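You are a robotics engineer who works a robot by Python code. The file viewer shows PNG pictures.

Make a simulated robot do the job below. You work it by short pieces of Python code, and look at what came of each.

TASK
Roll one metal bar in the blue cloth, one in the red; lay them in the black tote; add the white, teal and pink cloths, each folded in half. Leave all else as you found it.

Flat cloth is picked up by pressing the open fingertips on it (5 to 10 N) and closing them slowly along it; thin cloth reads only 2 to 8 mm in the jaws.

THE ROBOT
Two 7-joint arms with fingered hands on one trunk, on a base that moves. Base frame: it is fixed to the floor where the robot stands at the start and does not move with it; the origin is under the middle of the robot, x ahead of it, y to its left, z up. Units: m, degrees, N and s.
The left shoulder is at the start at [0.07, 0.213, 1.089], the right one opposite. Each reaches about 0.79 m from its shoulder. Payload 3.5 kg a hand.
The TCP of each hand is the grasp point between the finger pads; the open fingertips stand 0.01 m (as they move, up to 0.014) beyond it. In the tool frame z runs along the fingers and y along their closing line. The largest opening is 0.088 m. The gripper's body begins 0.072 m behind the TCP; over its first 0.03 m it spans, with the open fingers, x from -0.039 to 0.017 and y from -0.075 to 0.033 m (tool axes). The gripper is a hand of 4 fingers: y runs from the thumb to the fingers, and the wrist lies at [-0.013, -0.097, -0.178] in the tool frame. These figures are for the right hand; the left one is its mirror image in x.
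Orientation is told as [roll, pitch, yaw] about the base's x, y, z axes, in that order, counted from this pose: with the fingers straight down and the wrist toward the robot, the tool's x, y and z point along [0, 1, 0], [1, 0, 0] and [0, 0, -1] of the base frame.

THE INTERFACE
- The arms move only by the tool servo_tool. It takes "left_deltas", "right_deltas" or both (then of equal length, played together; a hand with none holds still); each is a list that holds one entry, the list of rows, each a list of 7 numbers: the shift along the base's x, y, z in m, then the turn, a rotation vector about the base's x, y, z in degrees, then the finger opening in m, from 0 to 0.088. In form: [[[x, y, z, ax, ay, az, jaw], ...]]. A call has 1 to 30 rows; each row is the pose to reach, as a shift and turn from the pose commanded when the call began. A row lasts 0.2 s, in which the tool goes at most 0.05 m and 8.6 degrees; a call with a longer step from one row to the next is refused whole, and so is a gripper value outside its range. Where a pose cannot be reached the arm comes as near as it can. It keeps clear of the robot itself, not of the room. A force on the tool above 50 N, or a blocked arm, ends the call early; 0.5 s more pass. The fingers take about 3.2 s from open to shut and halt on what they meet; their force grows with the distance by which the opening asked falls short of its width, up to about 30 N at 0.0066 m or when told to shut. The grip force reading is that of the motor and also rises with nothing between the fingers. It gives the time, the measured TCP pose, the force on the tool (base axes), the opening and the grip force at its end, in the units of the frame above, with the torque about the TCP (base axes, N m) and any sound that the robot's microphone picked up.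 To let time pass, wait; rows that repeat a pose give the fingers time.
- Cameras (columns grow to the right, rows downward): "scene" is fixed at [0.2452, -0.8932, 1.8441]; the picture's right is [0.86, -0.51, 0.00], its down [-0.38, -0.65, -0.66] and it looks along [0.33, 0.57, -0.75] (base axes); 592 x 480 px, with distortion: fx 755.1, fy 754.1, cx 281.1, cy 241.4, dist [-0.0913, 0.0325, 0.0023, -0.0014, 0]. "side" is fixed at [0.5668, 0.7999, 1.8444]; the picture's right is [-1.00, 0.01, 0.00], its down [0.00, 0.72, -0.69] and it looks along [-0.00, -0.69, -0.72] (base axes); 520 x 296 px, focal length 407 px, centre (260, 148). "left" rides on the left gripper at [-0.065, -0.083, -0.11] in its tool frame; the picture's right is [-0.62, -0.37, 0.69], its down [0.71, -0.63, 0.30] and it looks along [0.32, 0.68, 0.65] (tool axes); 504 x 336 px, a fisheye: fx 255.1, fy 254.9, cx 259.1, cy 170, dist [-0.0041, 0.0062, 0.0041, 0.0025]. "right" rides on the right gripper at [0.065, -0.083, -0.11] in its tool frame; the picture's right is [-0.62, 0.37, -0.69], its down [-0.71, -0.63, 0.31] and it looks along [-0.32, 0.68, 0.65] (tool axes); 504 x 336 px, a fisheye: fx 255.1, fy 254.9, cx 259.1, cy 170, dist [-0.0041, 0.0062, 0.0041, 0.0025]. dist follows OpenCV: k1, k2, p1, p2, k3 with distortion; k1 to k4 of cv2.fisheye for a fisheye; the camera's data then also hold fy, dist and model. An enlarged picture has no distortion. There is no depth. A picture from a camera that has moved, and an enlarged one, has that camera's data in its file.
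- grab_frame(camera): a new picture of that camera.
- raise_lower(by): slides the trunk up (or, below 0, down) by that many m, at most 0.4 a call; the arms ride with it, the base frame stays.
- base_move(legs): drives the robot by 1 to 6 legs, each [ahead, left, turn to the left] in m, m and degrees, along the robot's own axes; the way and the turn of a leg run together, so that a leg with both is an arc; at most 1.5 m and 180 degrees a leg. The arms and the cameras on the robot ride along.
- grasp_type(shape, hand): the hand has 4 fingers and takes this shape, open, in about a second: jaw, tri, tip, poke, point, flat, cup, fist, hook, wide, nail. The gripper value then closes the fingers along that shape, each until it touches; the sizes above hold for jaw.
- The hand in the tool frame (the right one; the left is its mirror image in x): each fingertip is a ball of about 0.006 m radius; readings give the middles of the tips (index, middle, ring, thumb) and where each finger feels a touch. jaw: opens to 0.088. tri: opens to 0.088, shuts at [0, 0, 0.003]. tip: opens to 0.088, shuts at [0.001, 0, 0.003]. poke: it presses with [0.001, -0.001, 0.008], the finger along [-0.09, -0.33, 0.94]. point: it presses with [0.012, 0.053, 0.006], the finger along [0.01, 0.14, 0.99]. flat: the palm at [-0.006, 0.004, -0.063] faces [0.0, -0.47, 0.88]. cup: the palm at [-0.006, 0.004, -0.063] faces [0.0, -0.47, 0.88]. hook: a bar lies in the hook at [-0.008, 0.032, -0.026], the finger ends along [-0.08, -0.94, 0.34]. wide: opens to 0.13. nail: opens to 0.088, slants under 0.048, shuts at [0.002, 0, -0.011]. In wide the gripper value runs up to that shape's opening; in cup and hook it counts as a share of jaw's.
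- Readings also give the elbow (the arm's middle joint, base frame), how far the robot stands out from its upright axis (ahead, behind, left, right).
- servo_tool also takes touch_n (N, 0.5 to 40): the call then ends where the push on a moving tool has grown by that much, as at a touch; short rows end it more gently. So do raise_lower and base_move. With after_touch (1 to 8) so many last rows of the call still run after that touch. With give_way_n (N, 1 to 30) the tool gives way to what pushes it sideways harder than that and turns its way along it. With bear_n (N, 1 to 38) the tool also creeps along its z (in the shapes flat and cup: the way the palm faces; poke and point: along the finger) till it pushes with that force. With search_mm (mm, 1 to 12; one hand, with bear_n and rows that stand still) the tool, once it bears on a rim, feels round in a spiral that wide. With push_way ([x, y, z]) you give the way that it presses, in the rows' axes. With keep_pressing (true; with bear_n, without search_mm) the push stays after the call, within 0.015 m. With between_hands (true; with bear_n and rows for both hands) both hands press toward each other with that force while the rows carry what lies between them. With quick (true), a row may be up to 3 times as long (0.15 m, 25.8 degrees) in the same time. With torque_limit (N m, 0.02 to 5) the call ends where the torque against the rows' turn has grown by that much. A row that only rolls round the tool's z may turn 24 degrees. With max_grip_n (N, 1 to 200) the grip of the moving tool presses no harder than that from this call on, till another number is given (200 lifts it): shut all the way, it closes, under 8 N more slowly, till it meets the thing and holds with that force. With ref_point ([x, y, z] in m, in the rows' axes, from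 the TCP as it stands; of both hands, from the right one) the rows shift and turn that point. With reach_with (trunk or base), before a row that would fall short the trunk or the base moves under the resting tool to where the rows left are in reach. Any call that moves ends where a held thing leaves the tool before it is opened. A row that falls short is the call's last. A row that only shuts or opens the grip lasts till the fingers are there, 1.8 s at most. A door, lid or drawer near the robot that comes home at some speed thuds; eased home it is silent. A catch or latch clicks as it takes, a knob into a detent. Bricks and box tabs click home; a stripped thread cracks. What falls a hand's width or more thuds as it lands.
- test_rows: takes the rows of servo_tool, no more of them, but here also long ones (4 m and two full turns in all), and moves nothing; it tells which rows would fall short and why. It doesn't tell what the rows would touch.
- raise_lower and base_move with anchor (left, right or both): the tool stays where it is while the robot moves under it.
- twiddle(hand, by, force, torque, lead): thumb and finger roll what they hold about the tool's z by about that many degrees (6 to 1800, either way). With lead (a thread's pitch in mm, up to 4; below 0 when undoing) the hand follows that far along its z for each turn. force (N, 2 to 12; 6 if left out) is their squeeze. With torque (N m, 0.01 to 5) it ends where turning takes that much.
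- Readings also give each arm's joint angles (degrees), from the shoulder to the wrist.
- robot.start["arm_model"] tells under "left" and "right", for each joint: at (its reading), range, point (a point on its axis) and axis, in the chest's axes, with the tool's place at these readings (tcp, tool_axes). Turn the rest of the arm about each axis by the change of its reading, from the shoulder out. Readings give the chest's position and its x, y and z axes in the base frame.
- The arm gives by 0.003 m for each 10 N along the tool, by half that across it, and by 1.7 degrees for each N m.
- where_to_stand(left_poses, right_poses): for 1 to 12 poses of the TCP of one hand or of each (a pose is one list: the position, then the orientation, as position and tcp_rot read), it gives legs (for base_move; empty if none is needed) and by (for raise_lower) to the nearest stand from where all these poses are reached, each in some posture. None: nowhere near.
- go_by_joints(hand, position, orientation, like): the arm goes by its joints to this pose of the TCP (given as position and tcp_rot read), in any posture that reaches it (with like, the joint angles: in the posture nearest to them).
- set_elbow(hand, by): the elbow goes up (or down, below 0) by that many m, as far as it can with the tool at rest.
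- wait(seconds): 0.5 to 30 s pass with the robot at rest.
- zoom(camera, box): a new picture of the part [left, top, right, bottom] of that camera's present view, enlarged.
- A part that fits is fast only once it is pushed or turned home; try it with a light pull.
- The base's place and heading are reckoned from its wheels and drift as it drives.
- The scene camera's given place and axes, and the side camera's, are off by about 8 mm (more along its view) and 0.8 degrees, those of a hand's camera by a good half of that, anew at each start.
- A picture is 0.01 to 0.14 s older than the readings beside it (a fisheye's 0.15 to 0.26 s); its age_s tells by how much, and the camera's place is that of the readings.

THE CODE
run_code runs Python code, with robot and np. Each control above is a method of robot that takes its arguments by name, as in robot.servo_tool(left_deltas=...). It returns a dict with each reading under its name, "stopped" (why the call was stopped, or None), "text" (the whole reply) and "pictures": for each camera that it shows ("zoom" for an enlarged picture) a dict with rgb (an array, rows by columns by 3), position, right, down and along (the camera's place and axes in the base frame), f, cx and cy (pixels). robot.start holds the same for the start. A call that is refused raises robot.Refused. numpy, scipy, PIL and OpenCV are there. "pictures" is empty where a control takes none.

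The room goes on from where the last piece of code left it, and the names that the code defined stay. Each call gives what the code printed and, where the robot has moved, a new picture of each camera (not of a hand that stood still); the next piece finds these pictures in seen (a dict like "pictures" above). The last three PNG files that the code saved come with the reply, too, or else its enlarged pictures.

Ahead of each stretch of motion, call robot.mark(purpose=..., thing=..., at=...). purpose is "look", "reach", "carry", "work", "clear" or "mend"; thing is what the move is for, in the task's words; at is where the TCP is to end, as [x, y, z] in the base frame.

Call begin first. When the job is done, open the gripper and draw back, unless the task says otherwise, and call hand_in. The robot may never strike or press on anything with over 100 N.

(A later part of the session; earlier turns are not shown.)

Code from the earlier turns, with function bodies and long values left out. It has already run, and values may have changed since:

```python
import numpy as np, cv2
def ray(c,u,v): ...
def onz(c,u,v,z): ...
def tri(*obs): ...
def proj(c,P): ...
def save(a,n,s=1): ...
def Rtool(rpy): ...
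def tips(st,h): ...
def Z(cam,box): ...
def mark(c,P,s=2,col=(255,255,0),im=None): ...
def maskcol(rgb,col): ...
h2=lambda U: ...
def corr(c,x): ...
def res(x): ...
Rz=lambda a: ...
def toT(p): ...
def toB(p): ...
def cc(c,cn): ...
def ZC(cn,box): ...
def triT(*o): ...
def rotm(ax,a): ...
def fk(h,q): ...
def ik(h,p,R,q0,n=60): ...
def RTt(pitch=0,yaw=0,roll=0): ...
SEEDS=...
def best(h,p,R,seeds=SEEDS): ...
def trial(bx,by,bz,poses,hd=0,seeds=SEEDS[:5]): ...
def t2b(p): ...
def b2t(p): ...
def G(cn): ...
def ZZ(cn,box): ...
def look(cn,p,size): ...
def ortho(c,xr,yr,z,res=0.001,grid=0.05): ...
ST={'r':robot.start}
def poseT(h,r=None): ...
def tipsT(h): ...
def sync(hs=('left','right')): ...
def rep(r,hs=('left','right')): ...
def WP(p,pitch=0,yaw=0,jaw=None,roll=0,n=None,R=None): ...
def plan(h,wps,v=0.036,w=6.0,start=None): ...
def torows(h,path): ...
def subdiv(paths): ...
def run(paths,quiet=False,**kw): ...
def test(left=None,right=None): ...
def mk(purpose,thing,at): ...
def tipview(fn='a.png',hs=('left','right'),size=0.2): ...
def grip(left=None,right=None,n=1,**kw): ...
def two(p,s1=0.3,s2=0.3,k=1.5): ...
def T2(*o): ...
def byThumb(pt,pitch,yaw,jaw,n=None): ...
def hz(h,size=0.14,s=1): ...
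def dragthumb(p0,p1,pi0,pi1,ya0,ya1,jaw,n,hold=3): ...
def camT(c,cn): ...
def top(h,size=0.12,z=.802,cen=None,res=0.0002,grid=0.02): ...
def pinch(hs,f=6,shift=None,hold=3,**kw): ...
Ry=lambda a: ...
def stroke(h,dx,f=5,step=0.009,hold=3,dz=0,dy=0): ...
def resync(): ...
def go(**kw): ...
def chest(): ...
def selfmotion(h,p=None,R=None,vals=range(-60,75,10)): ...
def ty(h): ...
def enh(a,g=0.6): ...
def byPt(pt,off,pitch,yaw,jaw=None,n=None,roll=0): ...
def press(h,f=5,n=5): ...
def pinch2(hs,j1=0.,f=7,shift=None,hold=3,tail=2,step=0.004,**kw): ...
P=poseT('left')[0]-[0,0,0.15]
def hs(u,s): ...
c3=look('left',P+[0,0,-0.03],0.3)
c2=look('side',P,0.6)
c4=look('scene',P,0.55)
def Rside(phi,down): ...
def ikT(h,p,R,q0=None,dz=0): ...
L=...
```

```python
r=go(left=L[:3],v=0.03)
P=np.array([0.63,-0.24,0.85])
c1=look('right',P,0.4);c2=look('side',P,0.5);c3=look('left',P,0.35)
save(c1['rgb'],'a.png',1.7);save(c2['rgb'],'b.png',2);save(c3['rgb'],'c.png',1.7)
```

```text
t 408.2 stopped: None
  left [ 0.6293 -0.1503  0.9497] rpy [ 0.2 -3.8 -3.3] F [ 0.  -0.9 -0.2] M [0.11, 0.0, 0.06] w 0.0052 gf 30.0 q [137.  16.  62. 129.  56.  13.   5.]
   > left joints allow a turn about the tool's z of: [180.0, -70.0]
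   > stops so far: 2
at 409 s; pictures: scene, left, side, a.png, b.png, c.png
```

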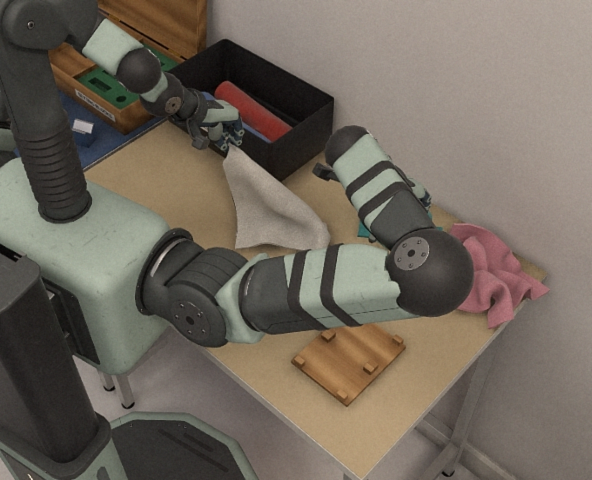

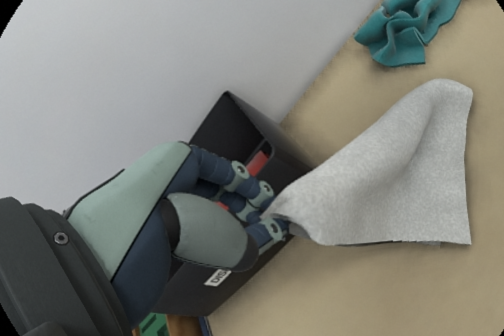

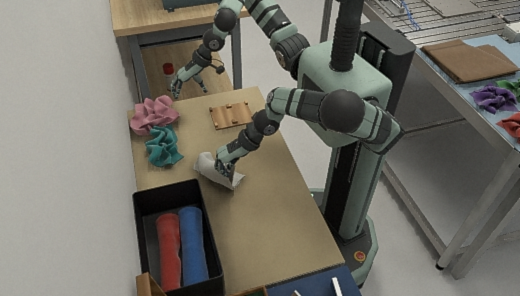

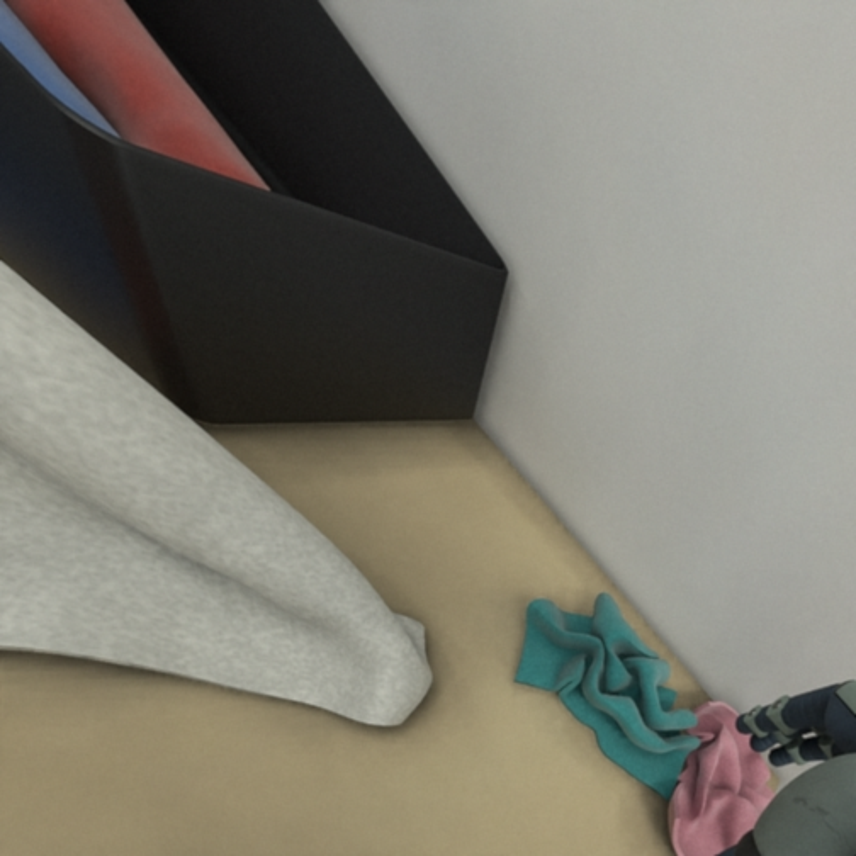

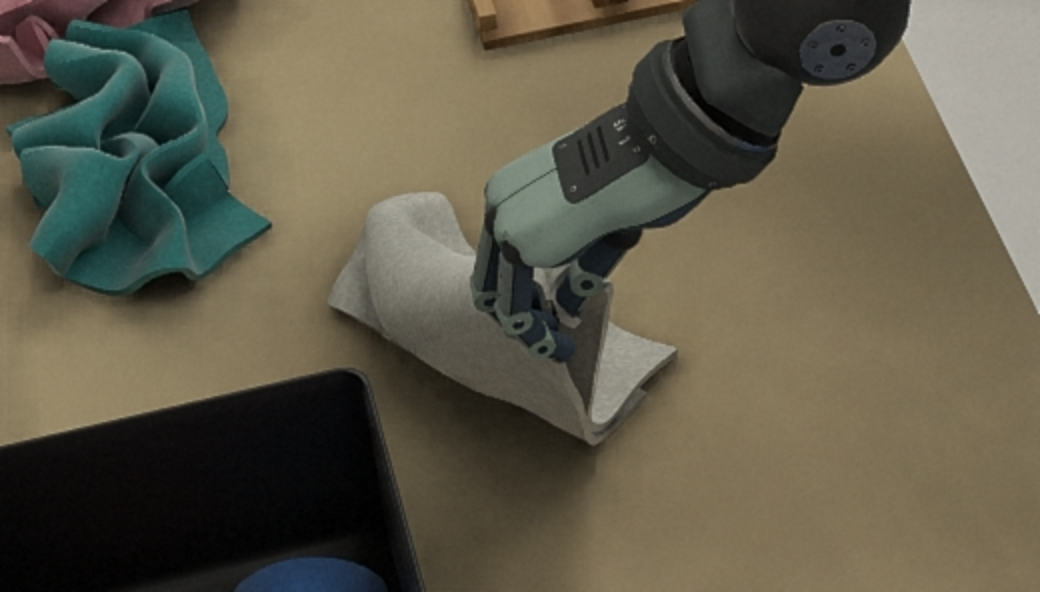

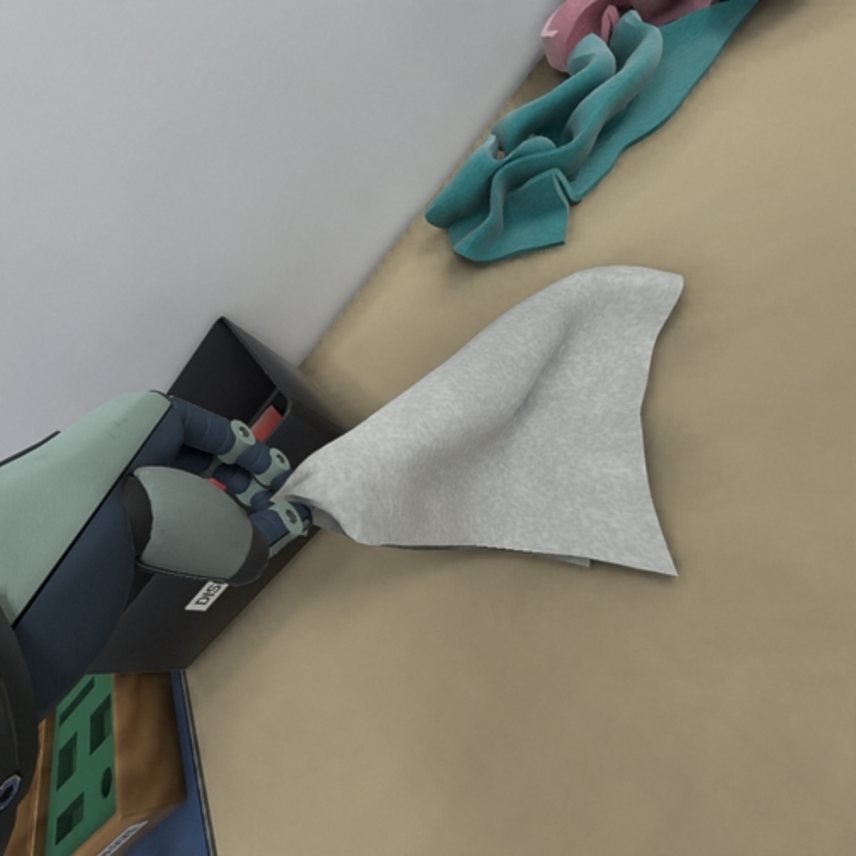

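```python
r=go(left=[WP([0.645,-0.035,0.86],-2,-3,0,n=7)])
P=np.array([0.6,-0.2,0.81])
c2=look('side',P,0.5);c3=look('left',P,0.35);c4=look('scene',P,0.4)
save(ortho(c3,[0.5,0.76],[-0.4,-0.02],0.803,res=0.0004,grid=0.02),'a.png');save(c2['rgb'],'b.png',2);save(c4['rgb'],'c.png',1.7)
```

```text
t 411.3 stopped: None
  left [ 0.6447 -0.0348  0.8601] rpy [-0.  -1.9 -3.4] F [-0.2 -0.8 -0.2] M [0.07, -0.05, 0.04] w 0.0052 gf 29.8 q [124.  37.  47. 126.  42.  25. -26.]
   > left joints allow a turn about the tool's z of: [190.0, -230.0]
   > stops so far: 2
at 411 s; pictures: scene, left, side, a.png, b.png, c.png
```

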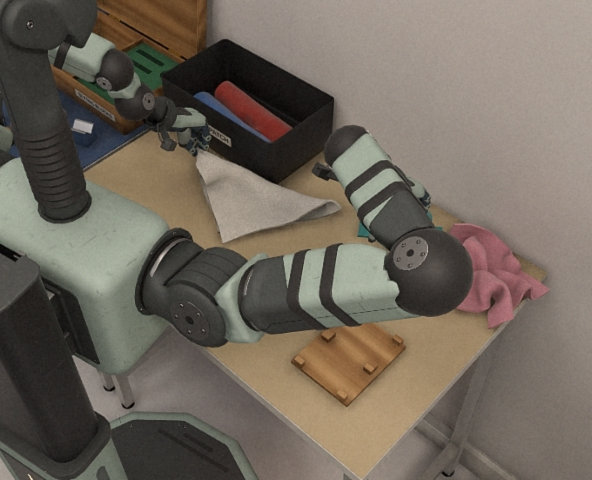

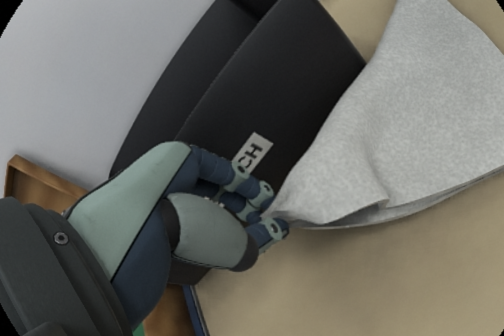

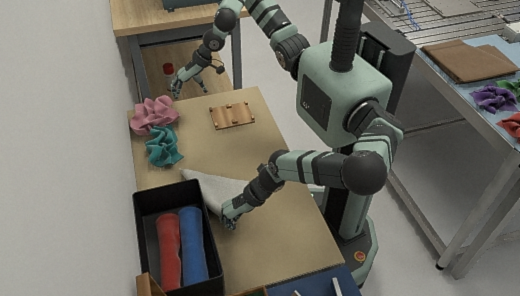

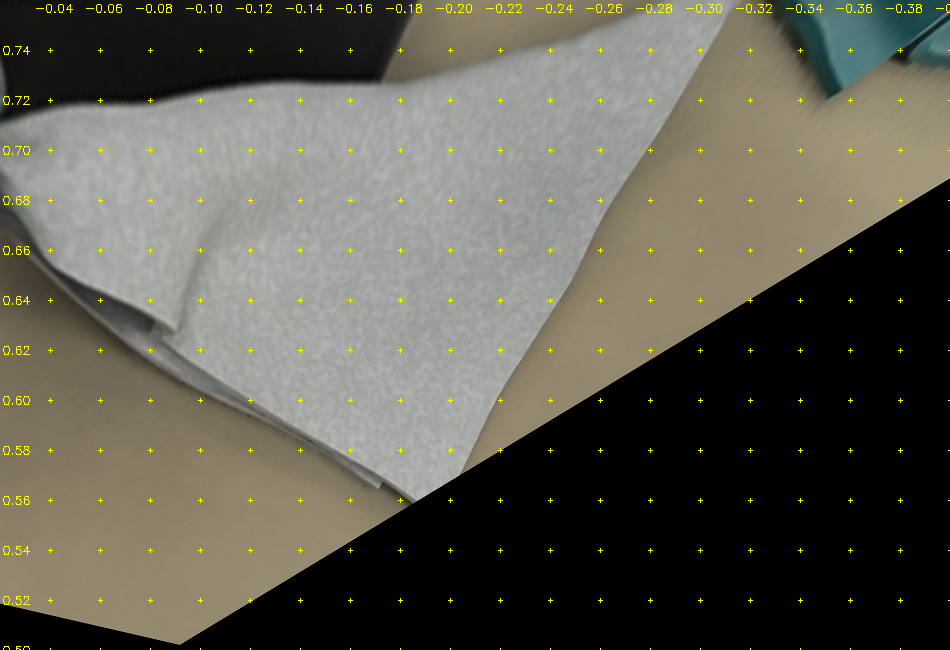

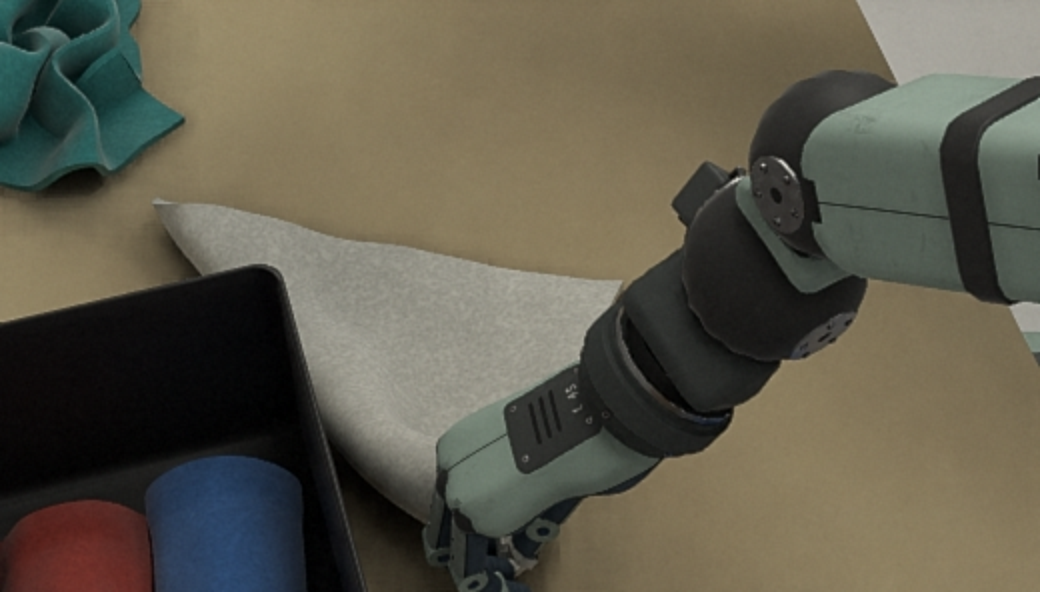

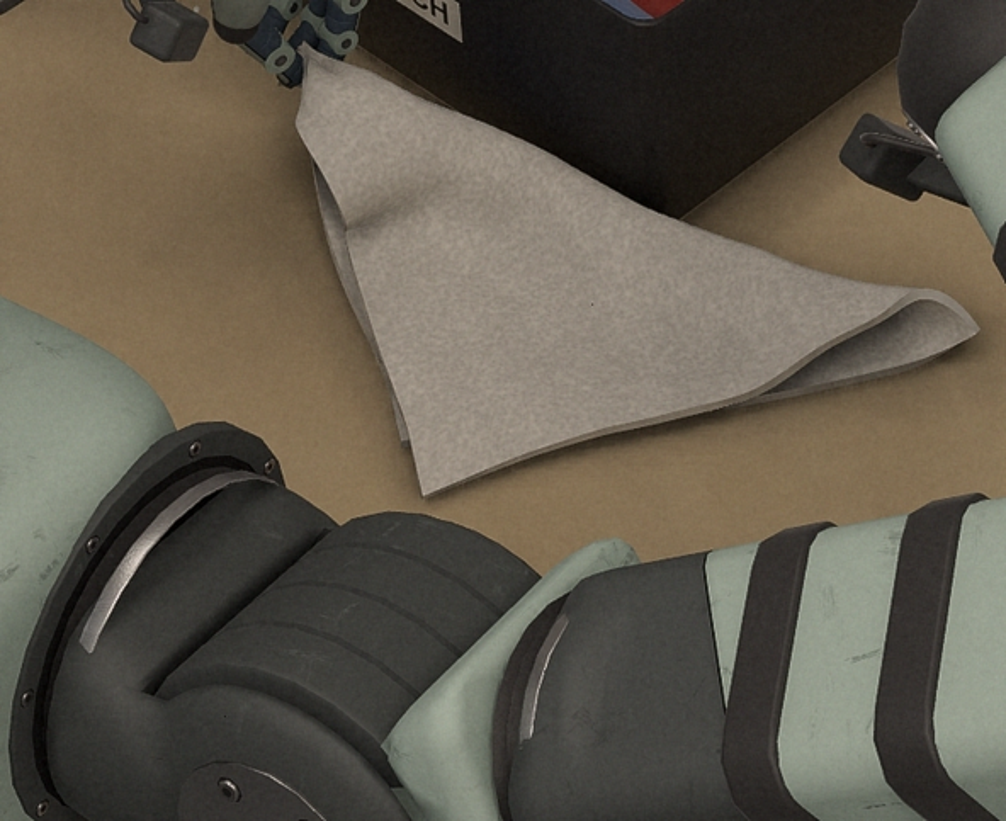

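```python
c4=look('scene',[0.56,-0.19,0.80],0.22)
save(ortho(c4,[0.52,0.66],[-0.28,-0.12],0.803,res=0.0002,grid=0.02),'a.png')
poses=[('B','right',[0.58,-0.2,0.812],-2,-10),('A','left',[0.645,-0.035,0.86],-2,-25),
('hangR','right',[0.66,-0.11,1.14],-15,20),('hangL','left',[0.66,0.09,1.14],-15,-10),
('overR','right',[0.76,-0.10,1.14],-15,20),('overL','left',[0.76,0.09,1.14],-15,-10),
('farR','right',[0.865,-0.10,0.96],-10,20),('farL','left',[0.865,0.09,0.96],-10,-10),
('endR','right',[0.76,-0.10,0.865],5,20),('endL','left',[0.76,0.09,0.865],5,-10)]
for b in [(0.2143,-0.268,1.09,12.3),(0.2143,-0.268,1.15,20),(0.2143,-0.22,1.15,15)]:
    print(b);trial(b[0],b[1],b[2],poses,b[3],seeds=SEEDS[:3])
```

```text
(0.2143, -0.268, 1.09, 12.3)
  B            r err 0.001 [122. -21.  56. 122.  73.   9.  69.] elbow [ 0.53 -0.29  1.22]
  A            l err 0.000 [140.   1.  -5. 122. -27.  12. -40.] elbow [0.44 0.01 1.3 ]
  hangR        r err 0.000 [152.   2.  73.  98.  66.  -8.   2.] elbow [ 0.46 -0.41  1.35]
  hangL        l err 0.000 [149.  60.  65. 104.  61. -13. -59.] elbow [0.28 0.21 1.23]
  overR        r err 0.000 [143.  -1.  64.  77.  58.  -8. -14.] elbow [ 0.5  -0.39  1.32]
  overL        l err 0.000 [146.  40.  46.  83.  38. -22. -56.] elbow [0.34 0.16 1.28]
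  farR         r err 0.000 [117.  -6.  51.  60.  43.  -2. -23.] elbow [ 0.57 -0.35  1.21]
  farL         l err 0.000 [120.  22.  30.  61.  10. -22. -46.] elbow [0.46 0.1  1.21]
  endR         r err 0.000 [114.  -6.  54.  74.  50.  -2. -13.] elbow [ 0.58 -0.35  1.19]
  endL         l err 0.000 [123.  27.  25.  83.  17. -15. -48.] elbow [0.44 0.13 1.22]
(0.2143, -0.268, 1.15, 20)
  B            r err 0.000 [110. -21.  46. 121.  75.  17.  79.] elbow [ 0.55 -0.24  1.22]
  A            l err 0.000 [124.  10.  16. 112.  -9.  13. -48.] elbow [0.43 0.08 1.29]
  hangR        r err 0.000 [152.   6.  66. 113.  65.  -0.  15.] elbow [ 0.49 -0.4   1.41]
  hangL        l err 0.000 [144.  51.  55. 107.  41.  -9. -55.] elbow [0.25 0.2  1.31]
  overR        r err 0.000 [142.   8.  58.  94.  59.   2.  -4.] elbow [ 0.54 -0.39  1.38]
  overL        l err 0.000 [138.  31.  43.  84.  24. -18. -51.] elbow [0.34 0.15 1.33]
  farR         r err 0.000 [116.   4.  44.  74.  40.   8. -16.] elbow [ 0.61 -0.35  1.26]
  farL         l err 0.000 [106.   9.  32.  46.   5. -24. -45.] elbow [0.46 0.08 1.21]
  endR         r err 0.000 [110.   2.  47.  83.  46.   7.  -7.] elbow [ 0.61 -0.33  1.23]
  endL         l err 0.000 [110.  15.  28.  70.  11. -16. -47.] elbow [0.45 0.11 1.23]
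(0.2143, -0.22, 1.15, 15)
  B            r err 0.000 [110. -20.  44. 127.  74.  23.  79.] elbow [ 0.56 -0.22  1.22]
  A            l err 0.000 [127.   4.  13. 118. -11.  21. -39.] elbow [0.46 0.08 1.31]
  hangR        r err 0.000 [152.  11.  68. 118.  64.   2.  12.] elbow [ 0.48 -0.4   1.41]
  hangL        l err 0.000 [144.  55.  62. 116.  50.  -3. -48.] elbow [0.28 0.26 1.3 ]
  overR        r err 0.000 [142.  12.  61.  99.  57.   4.  -7.] elbow [ 0.53 -0.39  1.37]
  overL        l err 0.000 [141.  36.  47.  93.  32. -10. -48.] elbow [0.35 0.2  1.33]
  farR         r err 0.000 [117.   6.  45.  77.  37.   9. -19.] elbow [ 0.6  -0.35  1.27]
  farL         l err 0.000 [113.  15.  32.  62.   9. -13. -43.] elbow [0.48 0.13 1.24]
  endR         r err 0.000 [111.   3.  47.  87.  43.   8. -10.] elbow [ 0.61 -0.33  1.24]
  endL         l err 0.000 [114.  18.  28.  81.  15.  -7. -43.] elbow [0.46 0.15 1.24]
at 411 s; pictures: a.png
```

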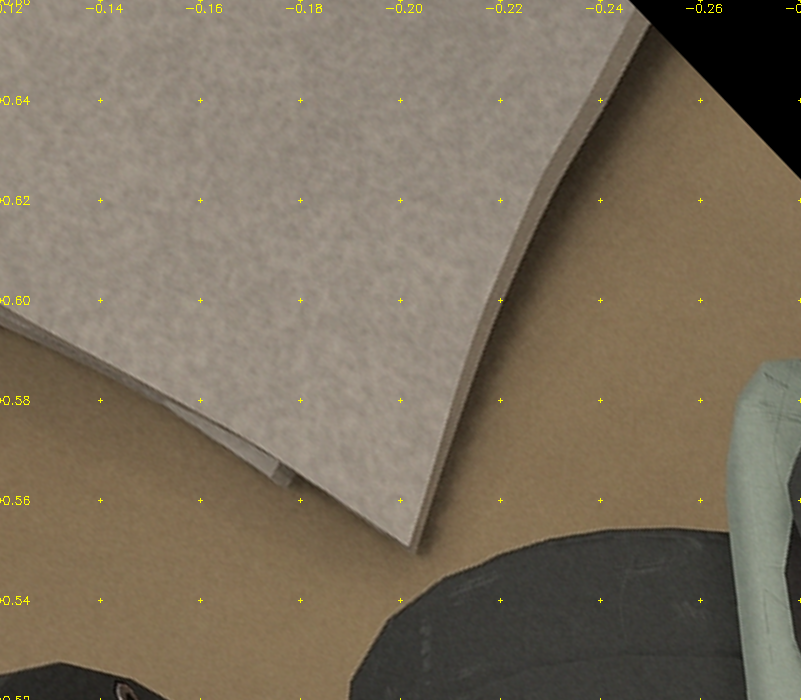

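```python
Rr=[WP([0.63,-0.33,0.95],0,5,0.062),WP([0.58,-0.205,0.865],-2,0,0.046)]
L=[WP([0.645,-0.035,0.86],-2,-25,0,n=6)]
test(L,Rr+[WP([0.58,-0.198,0.81],-2,0,0.046)])
selfmotion('right',[0.58,-0.198,0.81],RTt(-2,0),vals=range(20,100,10))
```

```text
test 12 rows: every row is in reach
left fingertips at the last pose, as now bent (base frame): [[0.638, 0.142, 0.857], [0.637, 0.157, 0.857], [0.635, 0.172, 0.86], [0.625, 0.148, 0.86]]
right fingertips at the last pose, as now bent (base frame): [[0.658, -0.005, 0.81], [0.663, -0.018, 0.809], [0.667, -0.032, 0.812], [0.564, -0.038, 0.807]]
[156. -47.  40. 127.  22.  10.  72.] elbow [ 0.368 -0.219  1.254] X
[130. -24.  50. 126.  59.  15.  64.] elbow [ 0.498 -0.277  1.243] X
[115. -14.  60. 124.  80.  20.  60.] elbow [ 0.557 -0.311  1.194] 
[101.  -8.  70. 122.  98.  25.  58.] elbow [ 0.587 -0.334  1.137] X
[ 89.  -5.  80. 120. 114.  30.  58.] elbow [ 0.597 -0.347  1.079] X
[ 76.  -4.  90. 119. 131.  36.  60.] elbow [ 0.59  -0.352  1.021] X
at 411 s; pictures: scene, side
```

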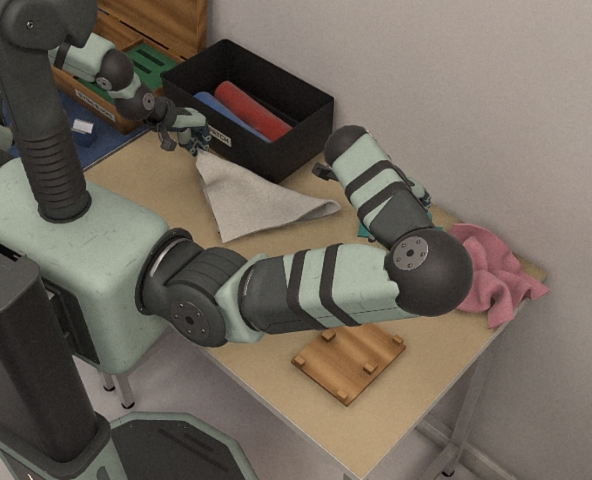

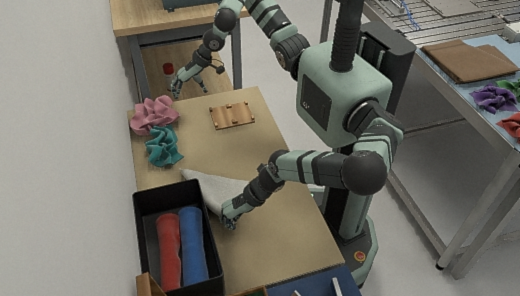

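```python
Rr=[WP([0.635,-0.33,0.95],0,8,0.062),WP([0.582,-0.204,0.855],-2,8,0.046)]
mk('reach','white cloth',[0.582,-0.204,0.855])
r=go(left=L,right=Rr)
save(top('right',0.14,cen=[0.585,-0.2,0.8]),'a.png')
save(hz('right',0.16),'b.png',1.5)
```

```text
t 414.5 stopped: None
  left [ 0.6449 -0.034   0.8604] rpy [ -0.1  -1.6 -25.1] F [-0.1 -0.5 -0.4] M [0.04, -0.05, 0.05] w 0.0051 gf 29.4 q [124.  45.  45. 122.  29.  12. -58.]
  right [ 0.5829 -0.2028  0.8557] rpy [ 0.  -1.8  7.9] F [0.1 0.2 0.3] M [-0.04, 0.02, -0.01] w 0.046 gf 0.0 q [132. -12.  58. 132.  64.  16.  52.]
   > left joints allow a turn about the tool's z of: [170.0, -260.0]
   > right joints allow a turn about the tool's z of: [20.0, -200.0]
   > stops so far: 2
at 415 s; pictures: scene, right, left, side, a.png, b.png
```

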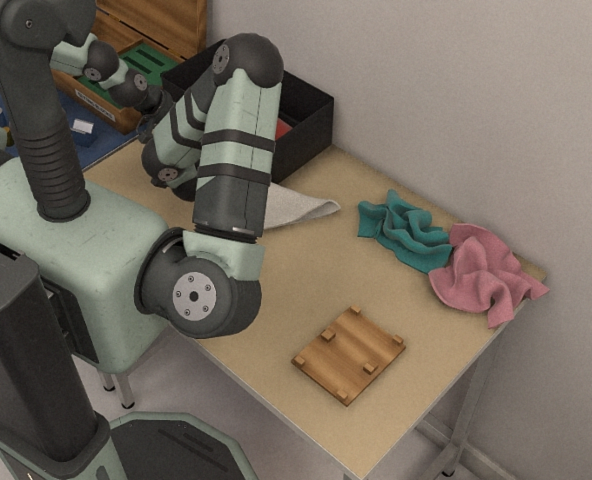

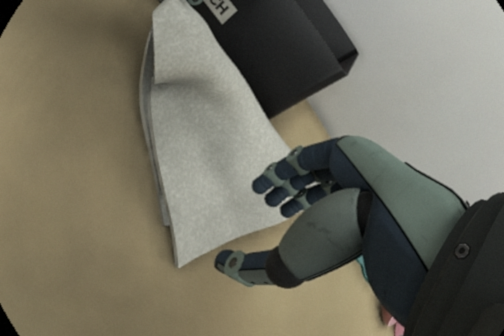

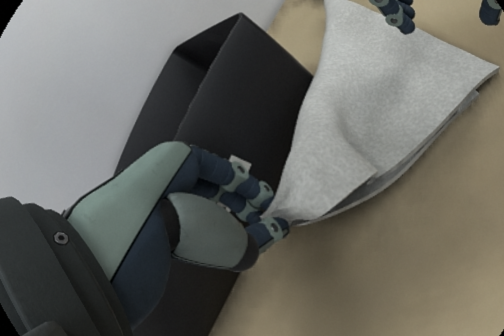

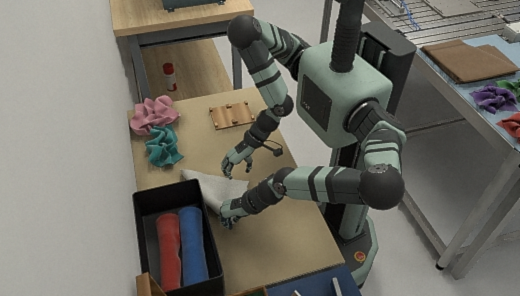

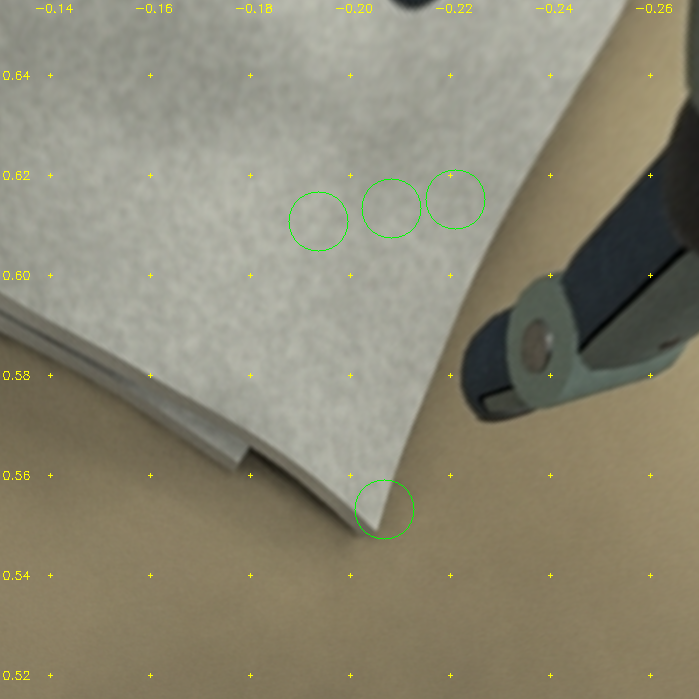

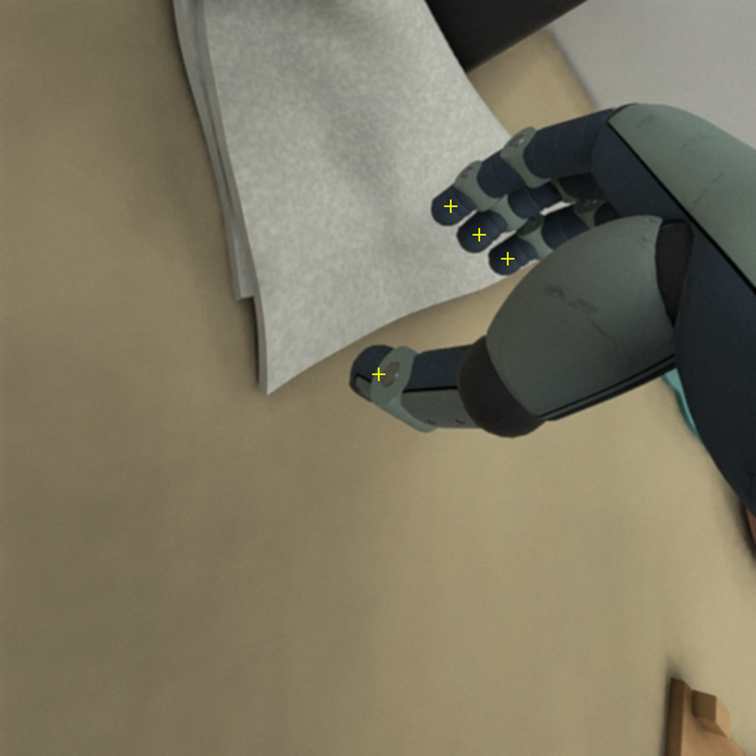

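```python
w=byThumb([0.5595,-0.1995,0.82],-4,5,0.044,n=3)
mk('reach','white cloth',w['p']-[0,0,0.012])
r=go(right=[w])
r=go(right=[WP(w['p']-[0,0,0.016],R=w['R'],jaw=0.044,n=5)],touch_n=3)
print(tipsT('right'))
sync(['right'])
r=pinch2(['right'],0.02,7,shift={'right':ty('right')*0.007},hold=3,tail=1)
save(hz('right',0.13),'a.png',2)
save(mark(look('left',poseT('right')[0],0.15),tipsT('right')),'b.png',1)
```

```text
t 415.5 stopped: None
  right [ 0.5881 -0.1956  0.8241] rpy [-0.1 -4.   5.2] F [ 0.1 -0.   0.7] M [-0.02, 0.06, 0.01] w 0.0449 gf 0.1 q [127. -18.  54. 128.  67.  20.  59.]
   > right joints allow a turn about the tool's z of: [0.0, -200.0]
   > stops so far: 2
t 417.1 stopped: stopped in row 5 (right hand): the force on the tool changed by as much as was asked; the commanded pose now lies on the row's line, as far along as the tool got
  right [ 0.588  -0.1949  0.8137] rpy [-0.1 -4.   5.1] F [-0.1 -0.4  2.3] M [-0.04, 0.04, -0.03] w 0.0436 gf 0.1 q [122. -18.  54. 126.  71.  22.  58.]
   > right joints allow a turn about the tool's z of: [0.0, -30.0]
   > stops so far: 2
   > stopped in row 5 (right hand): the force on the tool changed by as much as was asked; the commanded pose now lies on the row's line, as far along as the tool got
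[[ 0.61398552 -0.1870109   0.81263889]
 [ 0.61744601 -0.2010615   0.81131393]
 [ 0.61869518 -0.21550167  0.81474484]
 [ 0.5593029  -0.19791328  0.80977541]]
t 419.6 stopped: None
  right [ 0.5942 -0.1948  0.8124] rpy [-0.1 -4.1  5.2] F [-3.1 -0.3 10.5] M [-0.06, 0.05, -0.01] w 0.0195 gf 0.1 q [122. -17.  54. 125.  70.  23.  56.]
   > right joints allow a turn about the tool's z of: [10.0, -200.0]
   > stops so far: 2
right [[0.0046, 0.0171, 0.0041], [-0.0091, 0.0149, 0.004], [-0.0227, 0.0166, -0.0003], [0.0002, -0.0159, 0.0016]]
at 420 s; pictures: scene, right, side, a.png, b.png
```

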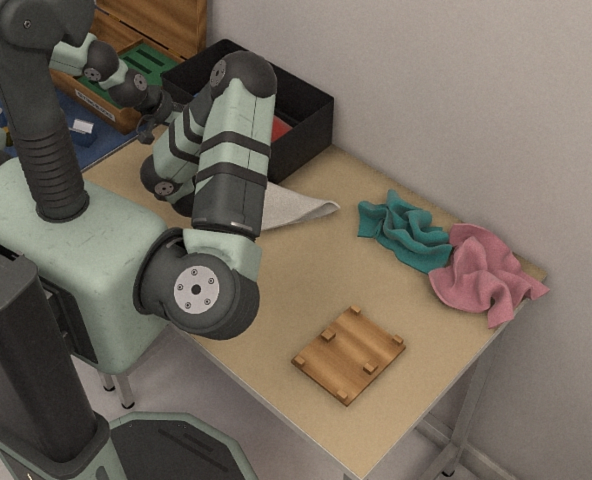

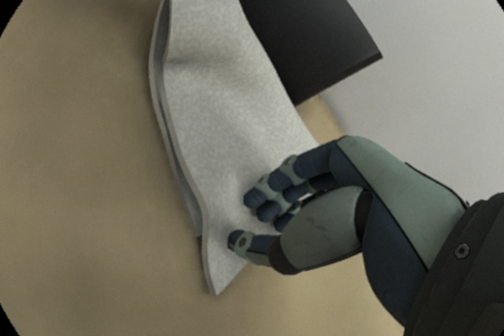

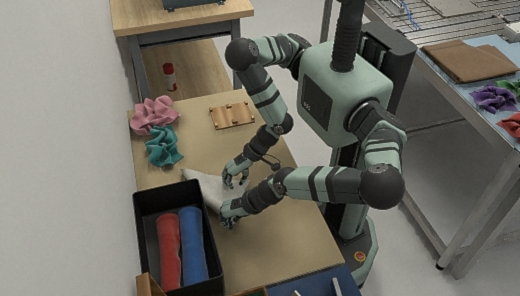

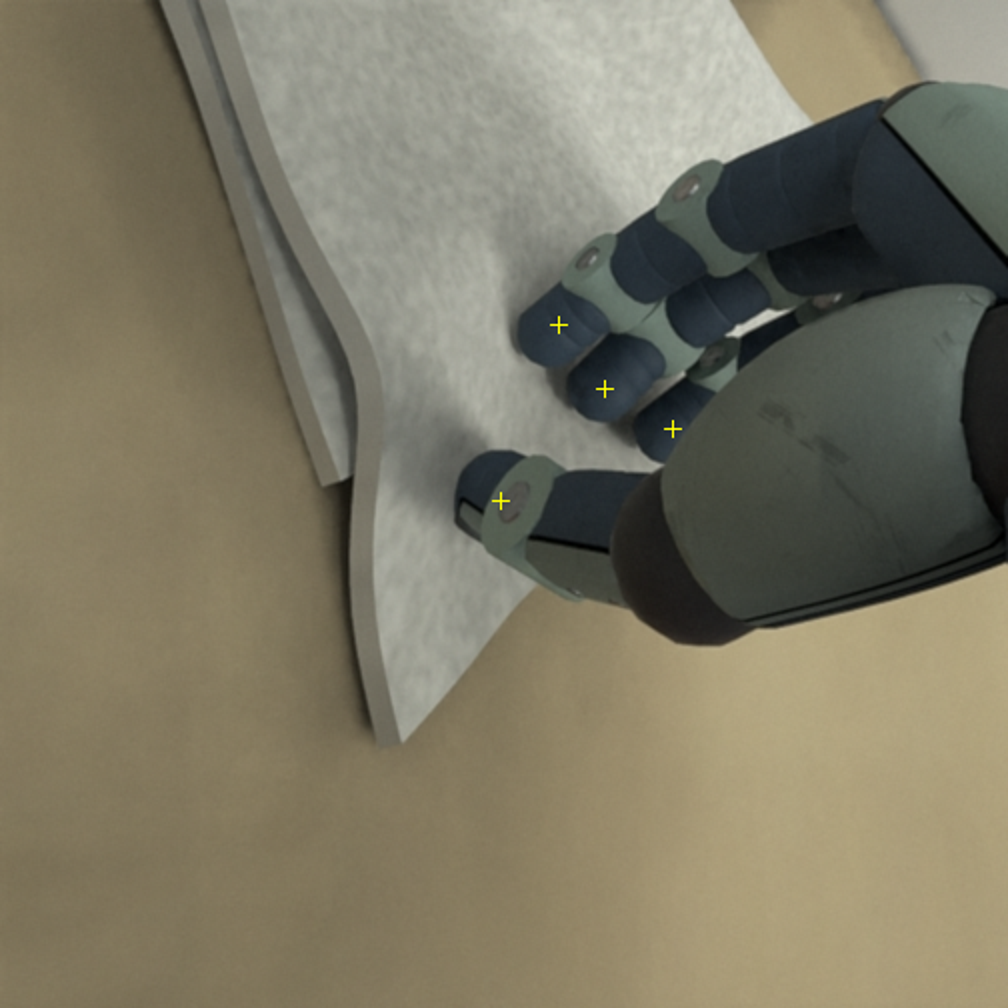

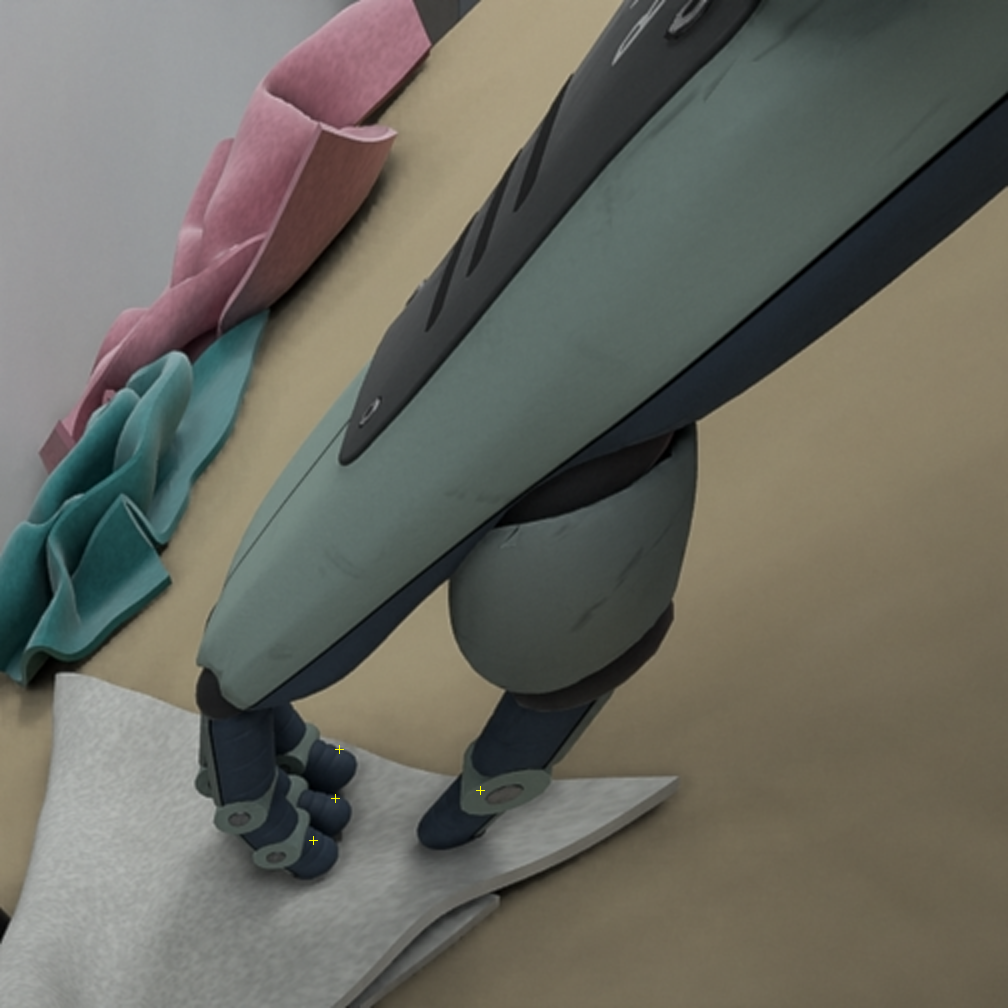

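```python
mk('mend','white cloth',[0.578,-0.19,0.828])
p=poseT('right')[0]
r=go(right=[WP(p+[0,0,0.012],-4,10,0.024,n=2),WP([0.576,-0.192,0.83],-3,38,0.046,n=5)])
save(top('right',0.12,cen=[0.58,-0.19,0.8],z=0.803),'a.png')
save(mark(look('left',poseT('right')[0],0.15),tipsT('right')),'b.png',1)
```

```text
t 422.4 stopped: None
  right [ 0.5762 -0.1927  0.827 ] rpy [ 0.1 -3.  37.9] F [0.  0.1 0.3] M [-0.03, 0.03, 0.0] w 0.0446 gf 0.1 q [123.   2.  52. 135.  48.  39.   9.]
   > right joints allow a turn about the tool's z of: [40.0, 0.0]
   > stops so far: 2
at 422 s; pictures: scene, right, side, a.png, b.png
```

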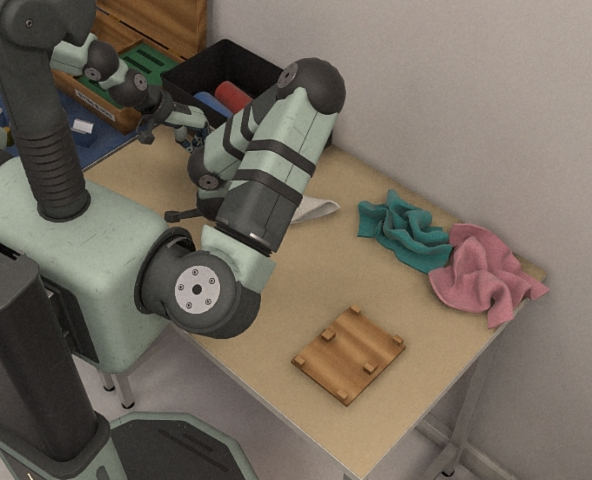

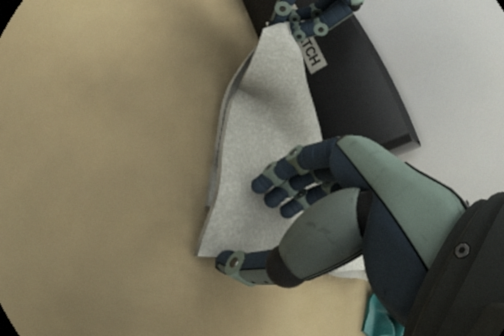

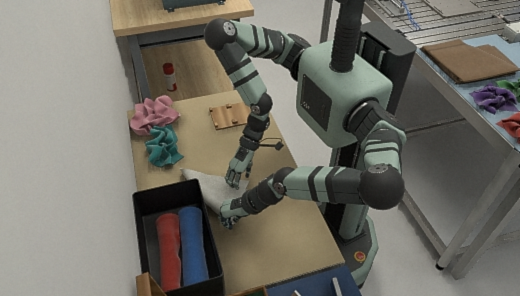

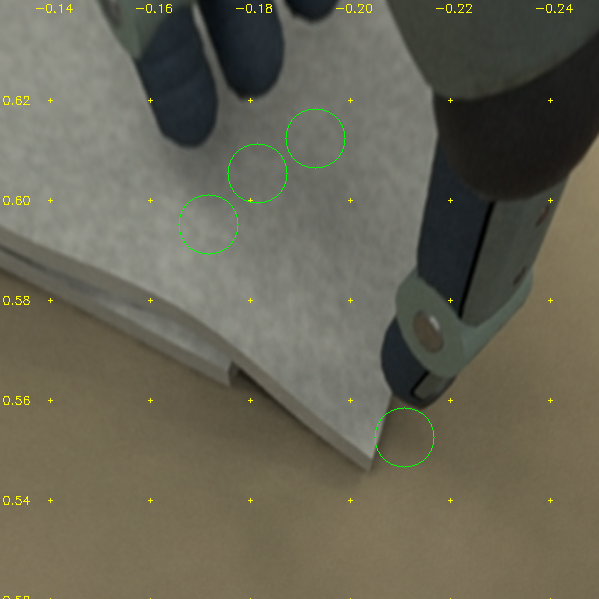

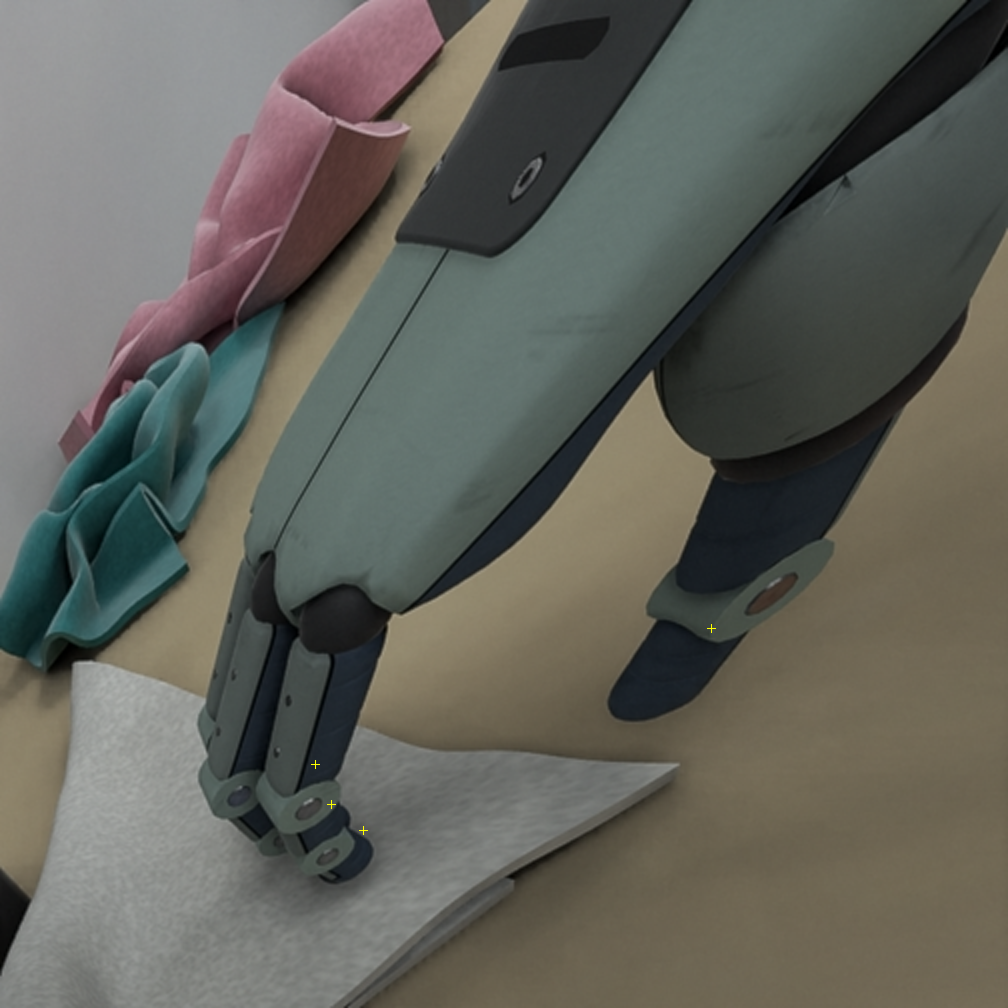

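```python
for ya,pi in[(38,-6),(45,-6),(50,-5)]:
    w=byThumb([0.557,-0.2155,0.806],pi,ya,0.046)
    print(w['p']);test(None,[w])
```

```text
[ 0.57956239 -0.19787233  0.81102037]
test 1 rows: every row is in reach
right fingertips at the last pose, as now bent (base frame): [[0.625, 0.0, 0.807], [0.637, -0.007, 0.808], [0.648, -0.015, 0.811], [0.595, -0.049, 0.801]]
[ 0.57724594 -0.19525406  0.81102037]
test 2 rows: every row is in reach
right fingertips at the last pose, as now bent (base frame): [[0.619, 0.004, 0.807], [0.631, -0.002, 0.808], [0.644, -0.009, 0.811], [0.595, -0.049, 0.801]]
[ 0.57545786 -0.19350278  0.81051991]
test 3 rows: every row is in reach
right fingertips at the last pose, as now bent (base frame): [[0.614, 0.005, 0.806], [0.627, 0.001, 0.807], [0.64, -0.005, 0.81], [0.595, -0.049, 0.801]]
at 422 s; pictures: scene, side
```

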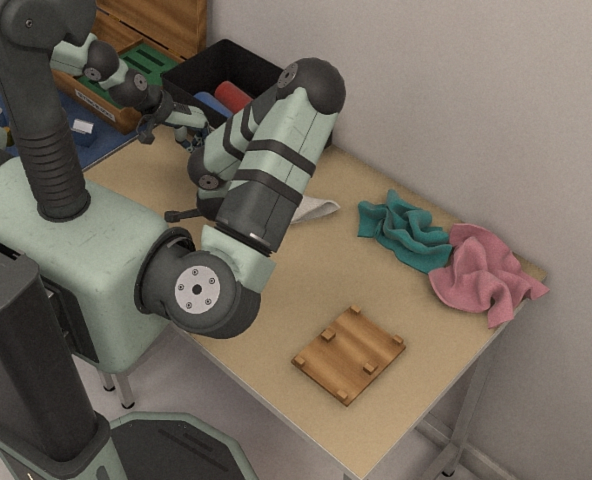

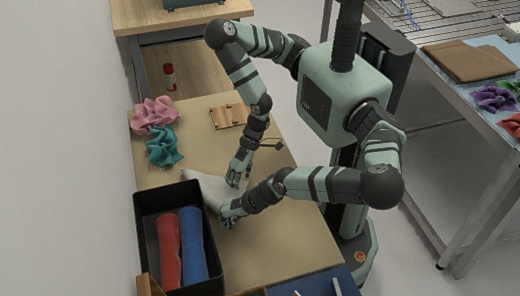

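```python
w=byThumb([0.557,-0.2155,0.815],-7,47,0.046,n=3)
mk('mend','white cloth',w['p']-[0,0,0.01])
r=go(right=[w])
r=go(right=[WP(w['p']-[0,0,0.014],R=w['R'],jaw=0.046,n=5)],touch_n=3)
print(tipsT('right'))
a=hz('right',0.11)
sync(['right'])
r=pinch2(['right'],0.022,7,hold=3,tail=1)
save(np.hstack([a,hz('right',0.11)]),'a.png',1.4)
save(mark(look('left',poseT('right')[0],0.15),tipsT('right')),'b.png',1)
```

```text
t 423.5 stopped: None
  right [ 0.5769 -0.1947  0.8198] rpy [ 0.1 -7.  46.6] F [-0.1 -0.3  0.5] M [-0.01, 0.02, 0.02] w 0.0446 gf 0.0 q [118.  11.  49. 137.  36.  47. -15.]
   > right joints allow a turn about the tool's z of: [0.0, 0.0]
   > stops so far: 2
t 424.9 stopped: stopped in row 4 (right hand): the force on the tool changed by as much as was asked; the commanded pose now lies on the row's line, as far along as the tool got
  right [ 0.5772 -0.1945  0.8143] rpy [ 0.2 -6.9 46.8] F [-0.3 -0.5  1. ] M [0.01, 0.02, 0.02] w 0.0458 gf 0.0 q [116.  12.  49. 136.  35.  48. -17.]
   > right joints allow a turn about the tool's z of: [0.0, 0.0]
   > stops so far: 2
   > stopped in row 4 (right hand): the force on the tool changed by as much as was asked; the commanded pose now lies on the row's line, as far along as the tool got
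[[ 0.59338928 -0.17008804  0.81508448]
 [ 0.60422937 -0.17884826  0.81485862]
 [ 0.61429964 -0.18858912  0.81740327]
 [ 0.5568079  -0.21576146  0.80770667]]
t 430.0 stopped: None
  right [ 0.5776 -0.1942  0.8127] rpy [ 0.  -7.3 46.8] F [ 0.6 -2.1  9.4] M [0.01, -0.05, -0.04] w 0.0217 gf 0.2 q [116.  12.  48. 136.  35.  48. -18.]
   > left_mean force: [-0.15, -0.79, -0.61]
   > right_mean force: [0.66, 0.46, 6.63]
   > right_touch: [-, -, -, [0.0029, -0.0202, 0.0096]]
   > right joints allow a turn about the tool's z of: [0.0, 0.0]
   > stops so far: 2
right [[0.0048, 0.0165, 0.0039], [-0.0089, 0.0174, 0.0028], [-0.0229, 0.0182, 0.0003], [0.0003, -0.017, 0.0012]]
at 430 s; pictures: scene, right, side, a.png, b.png
```

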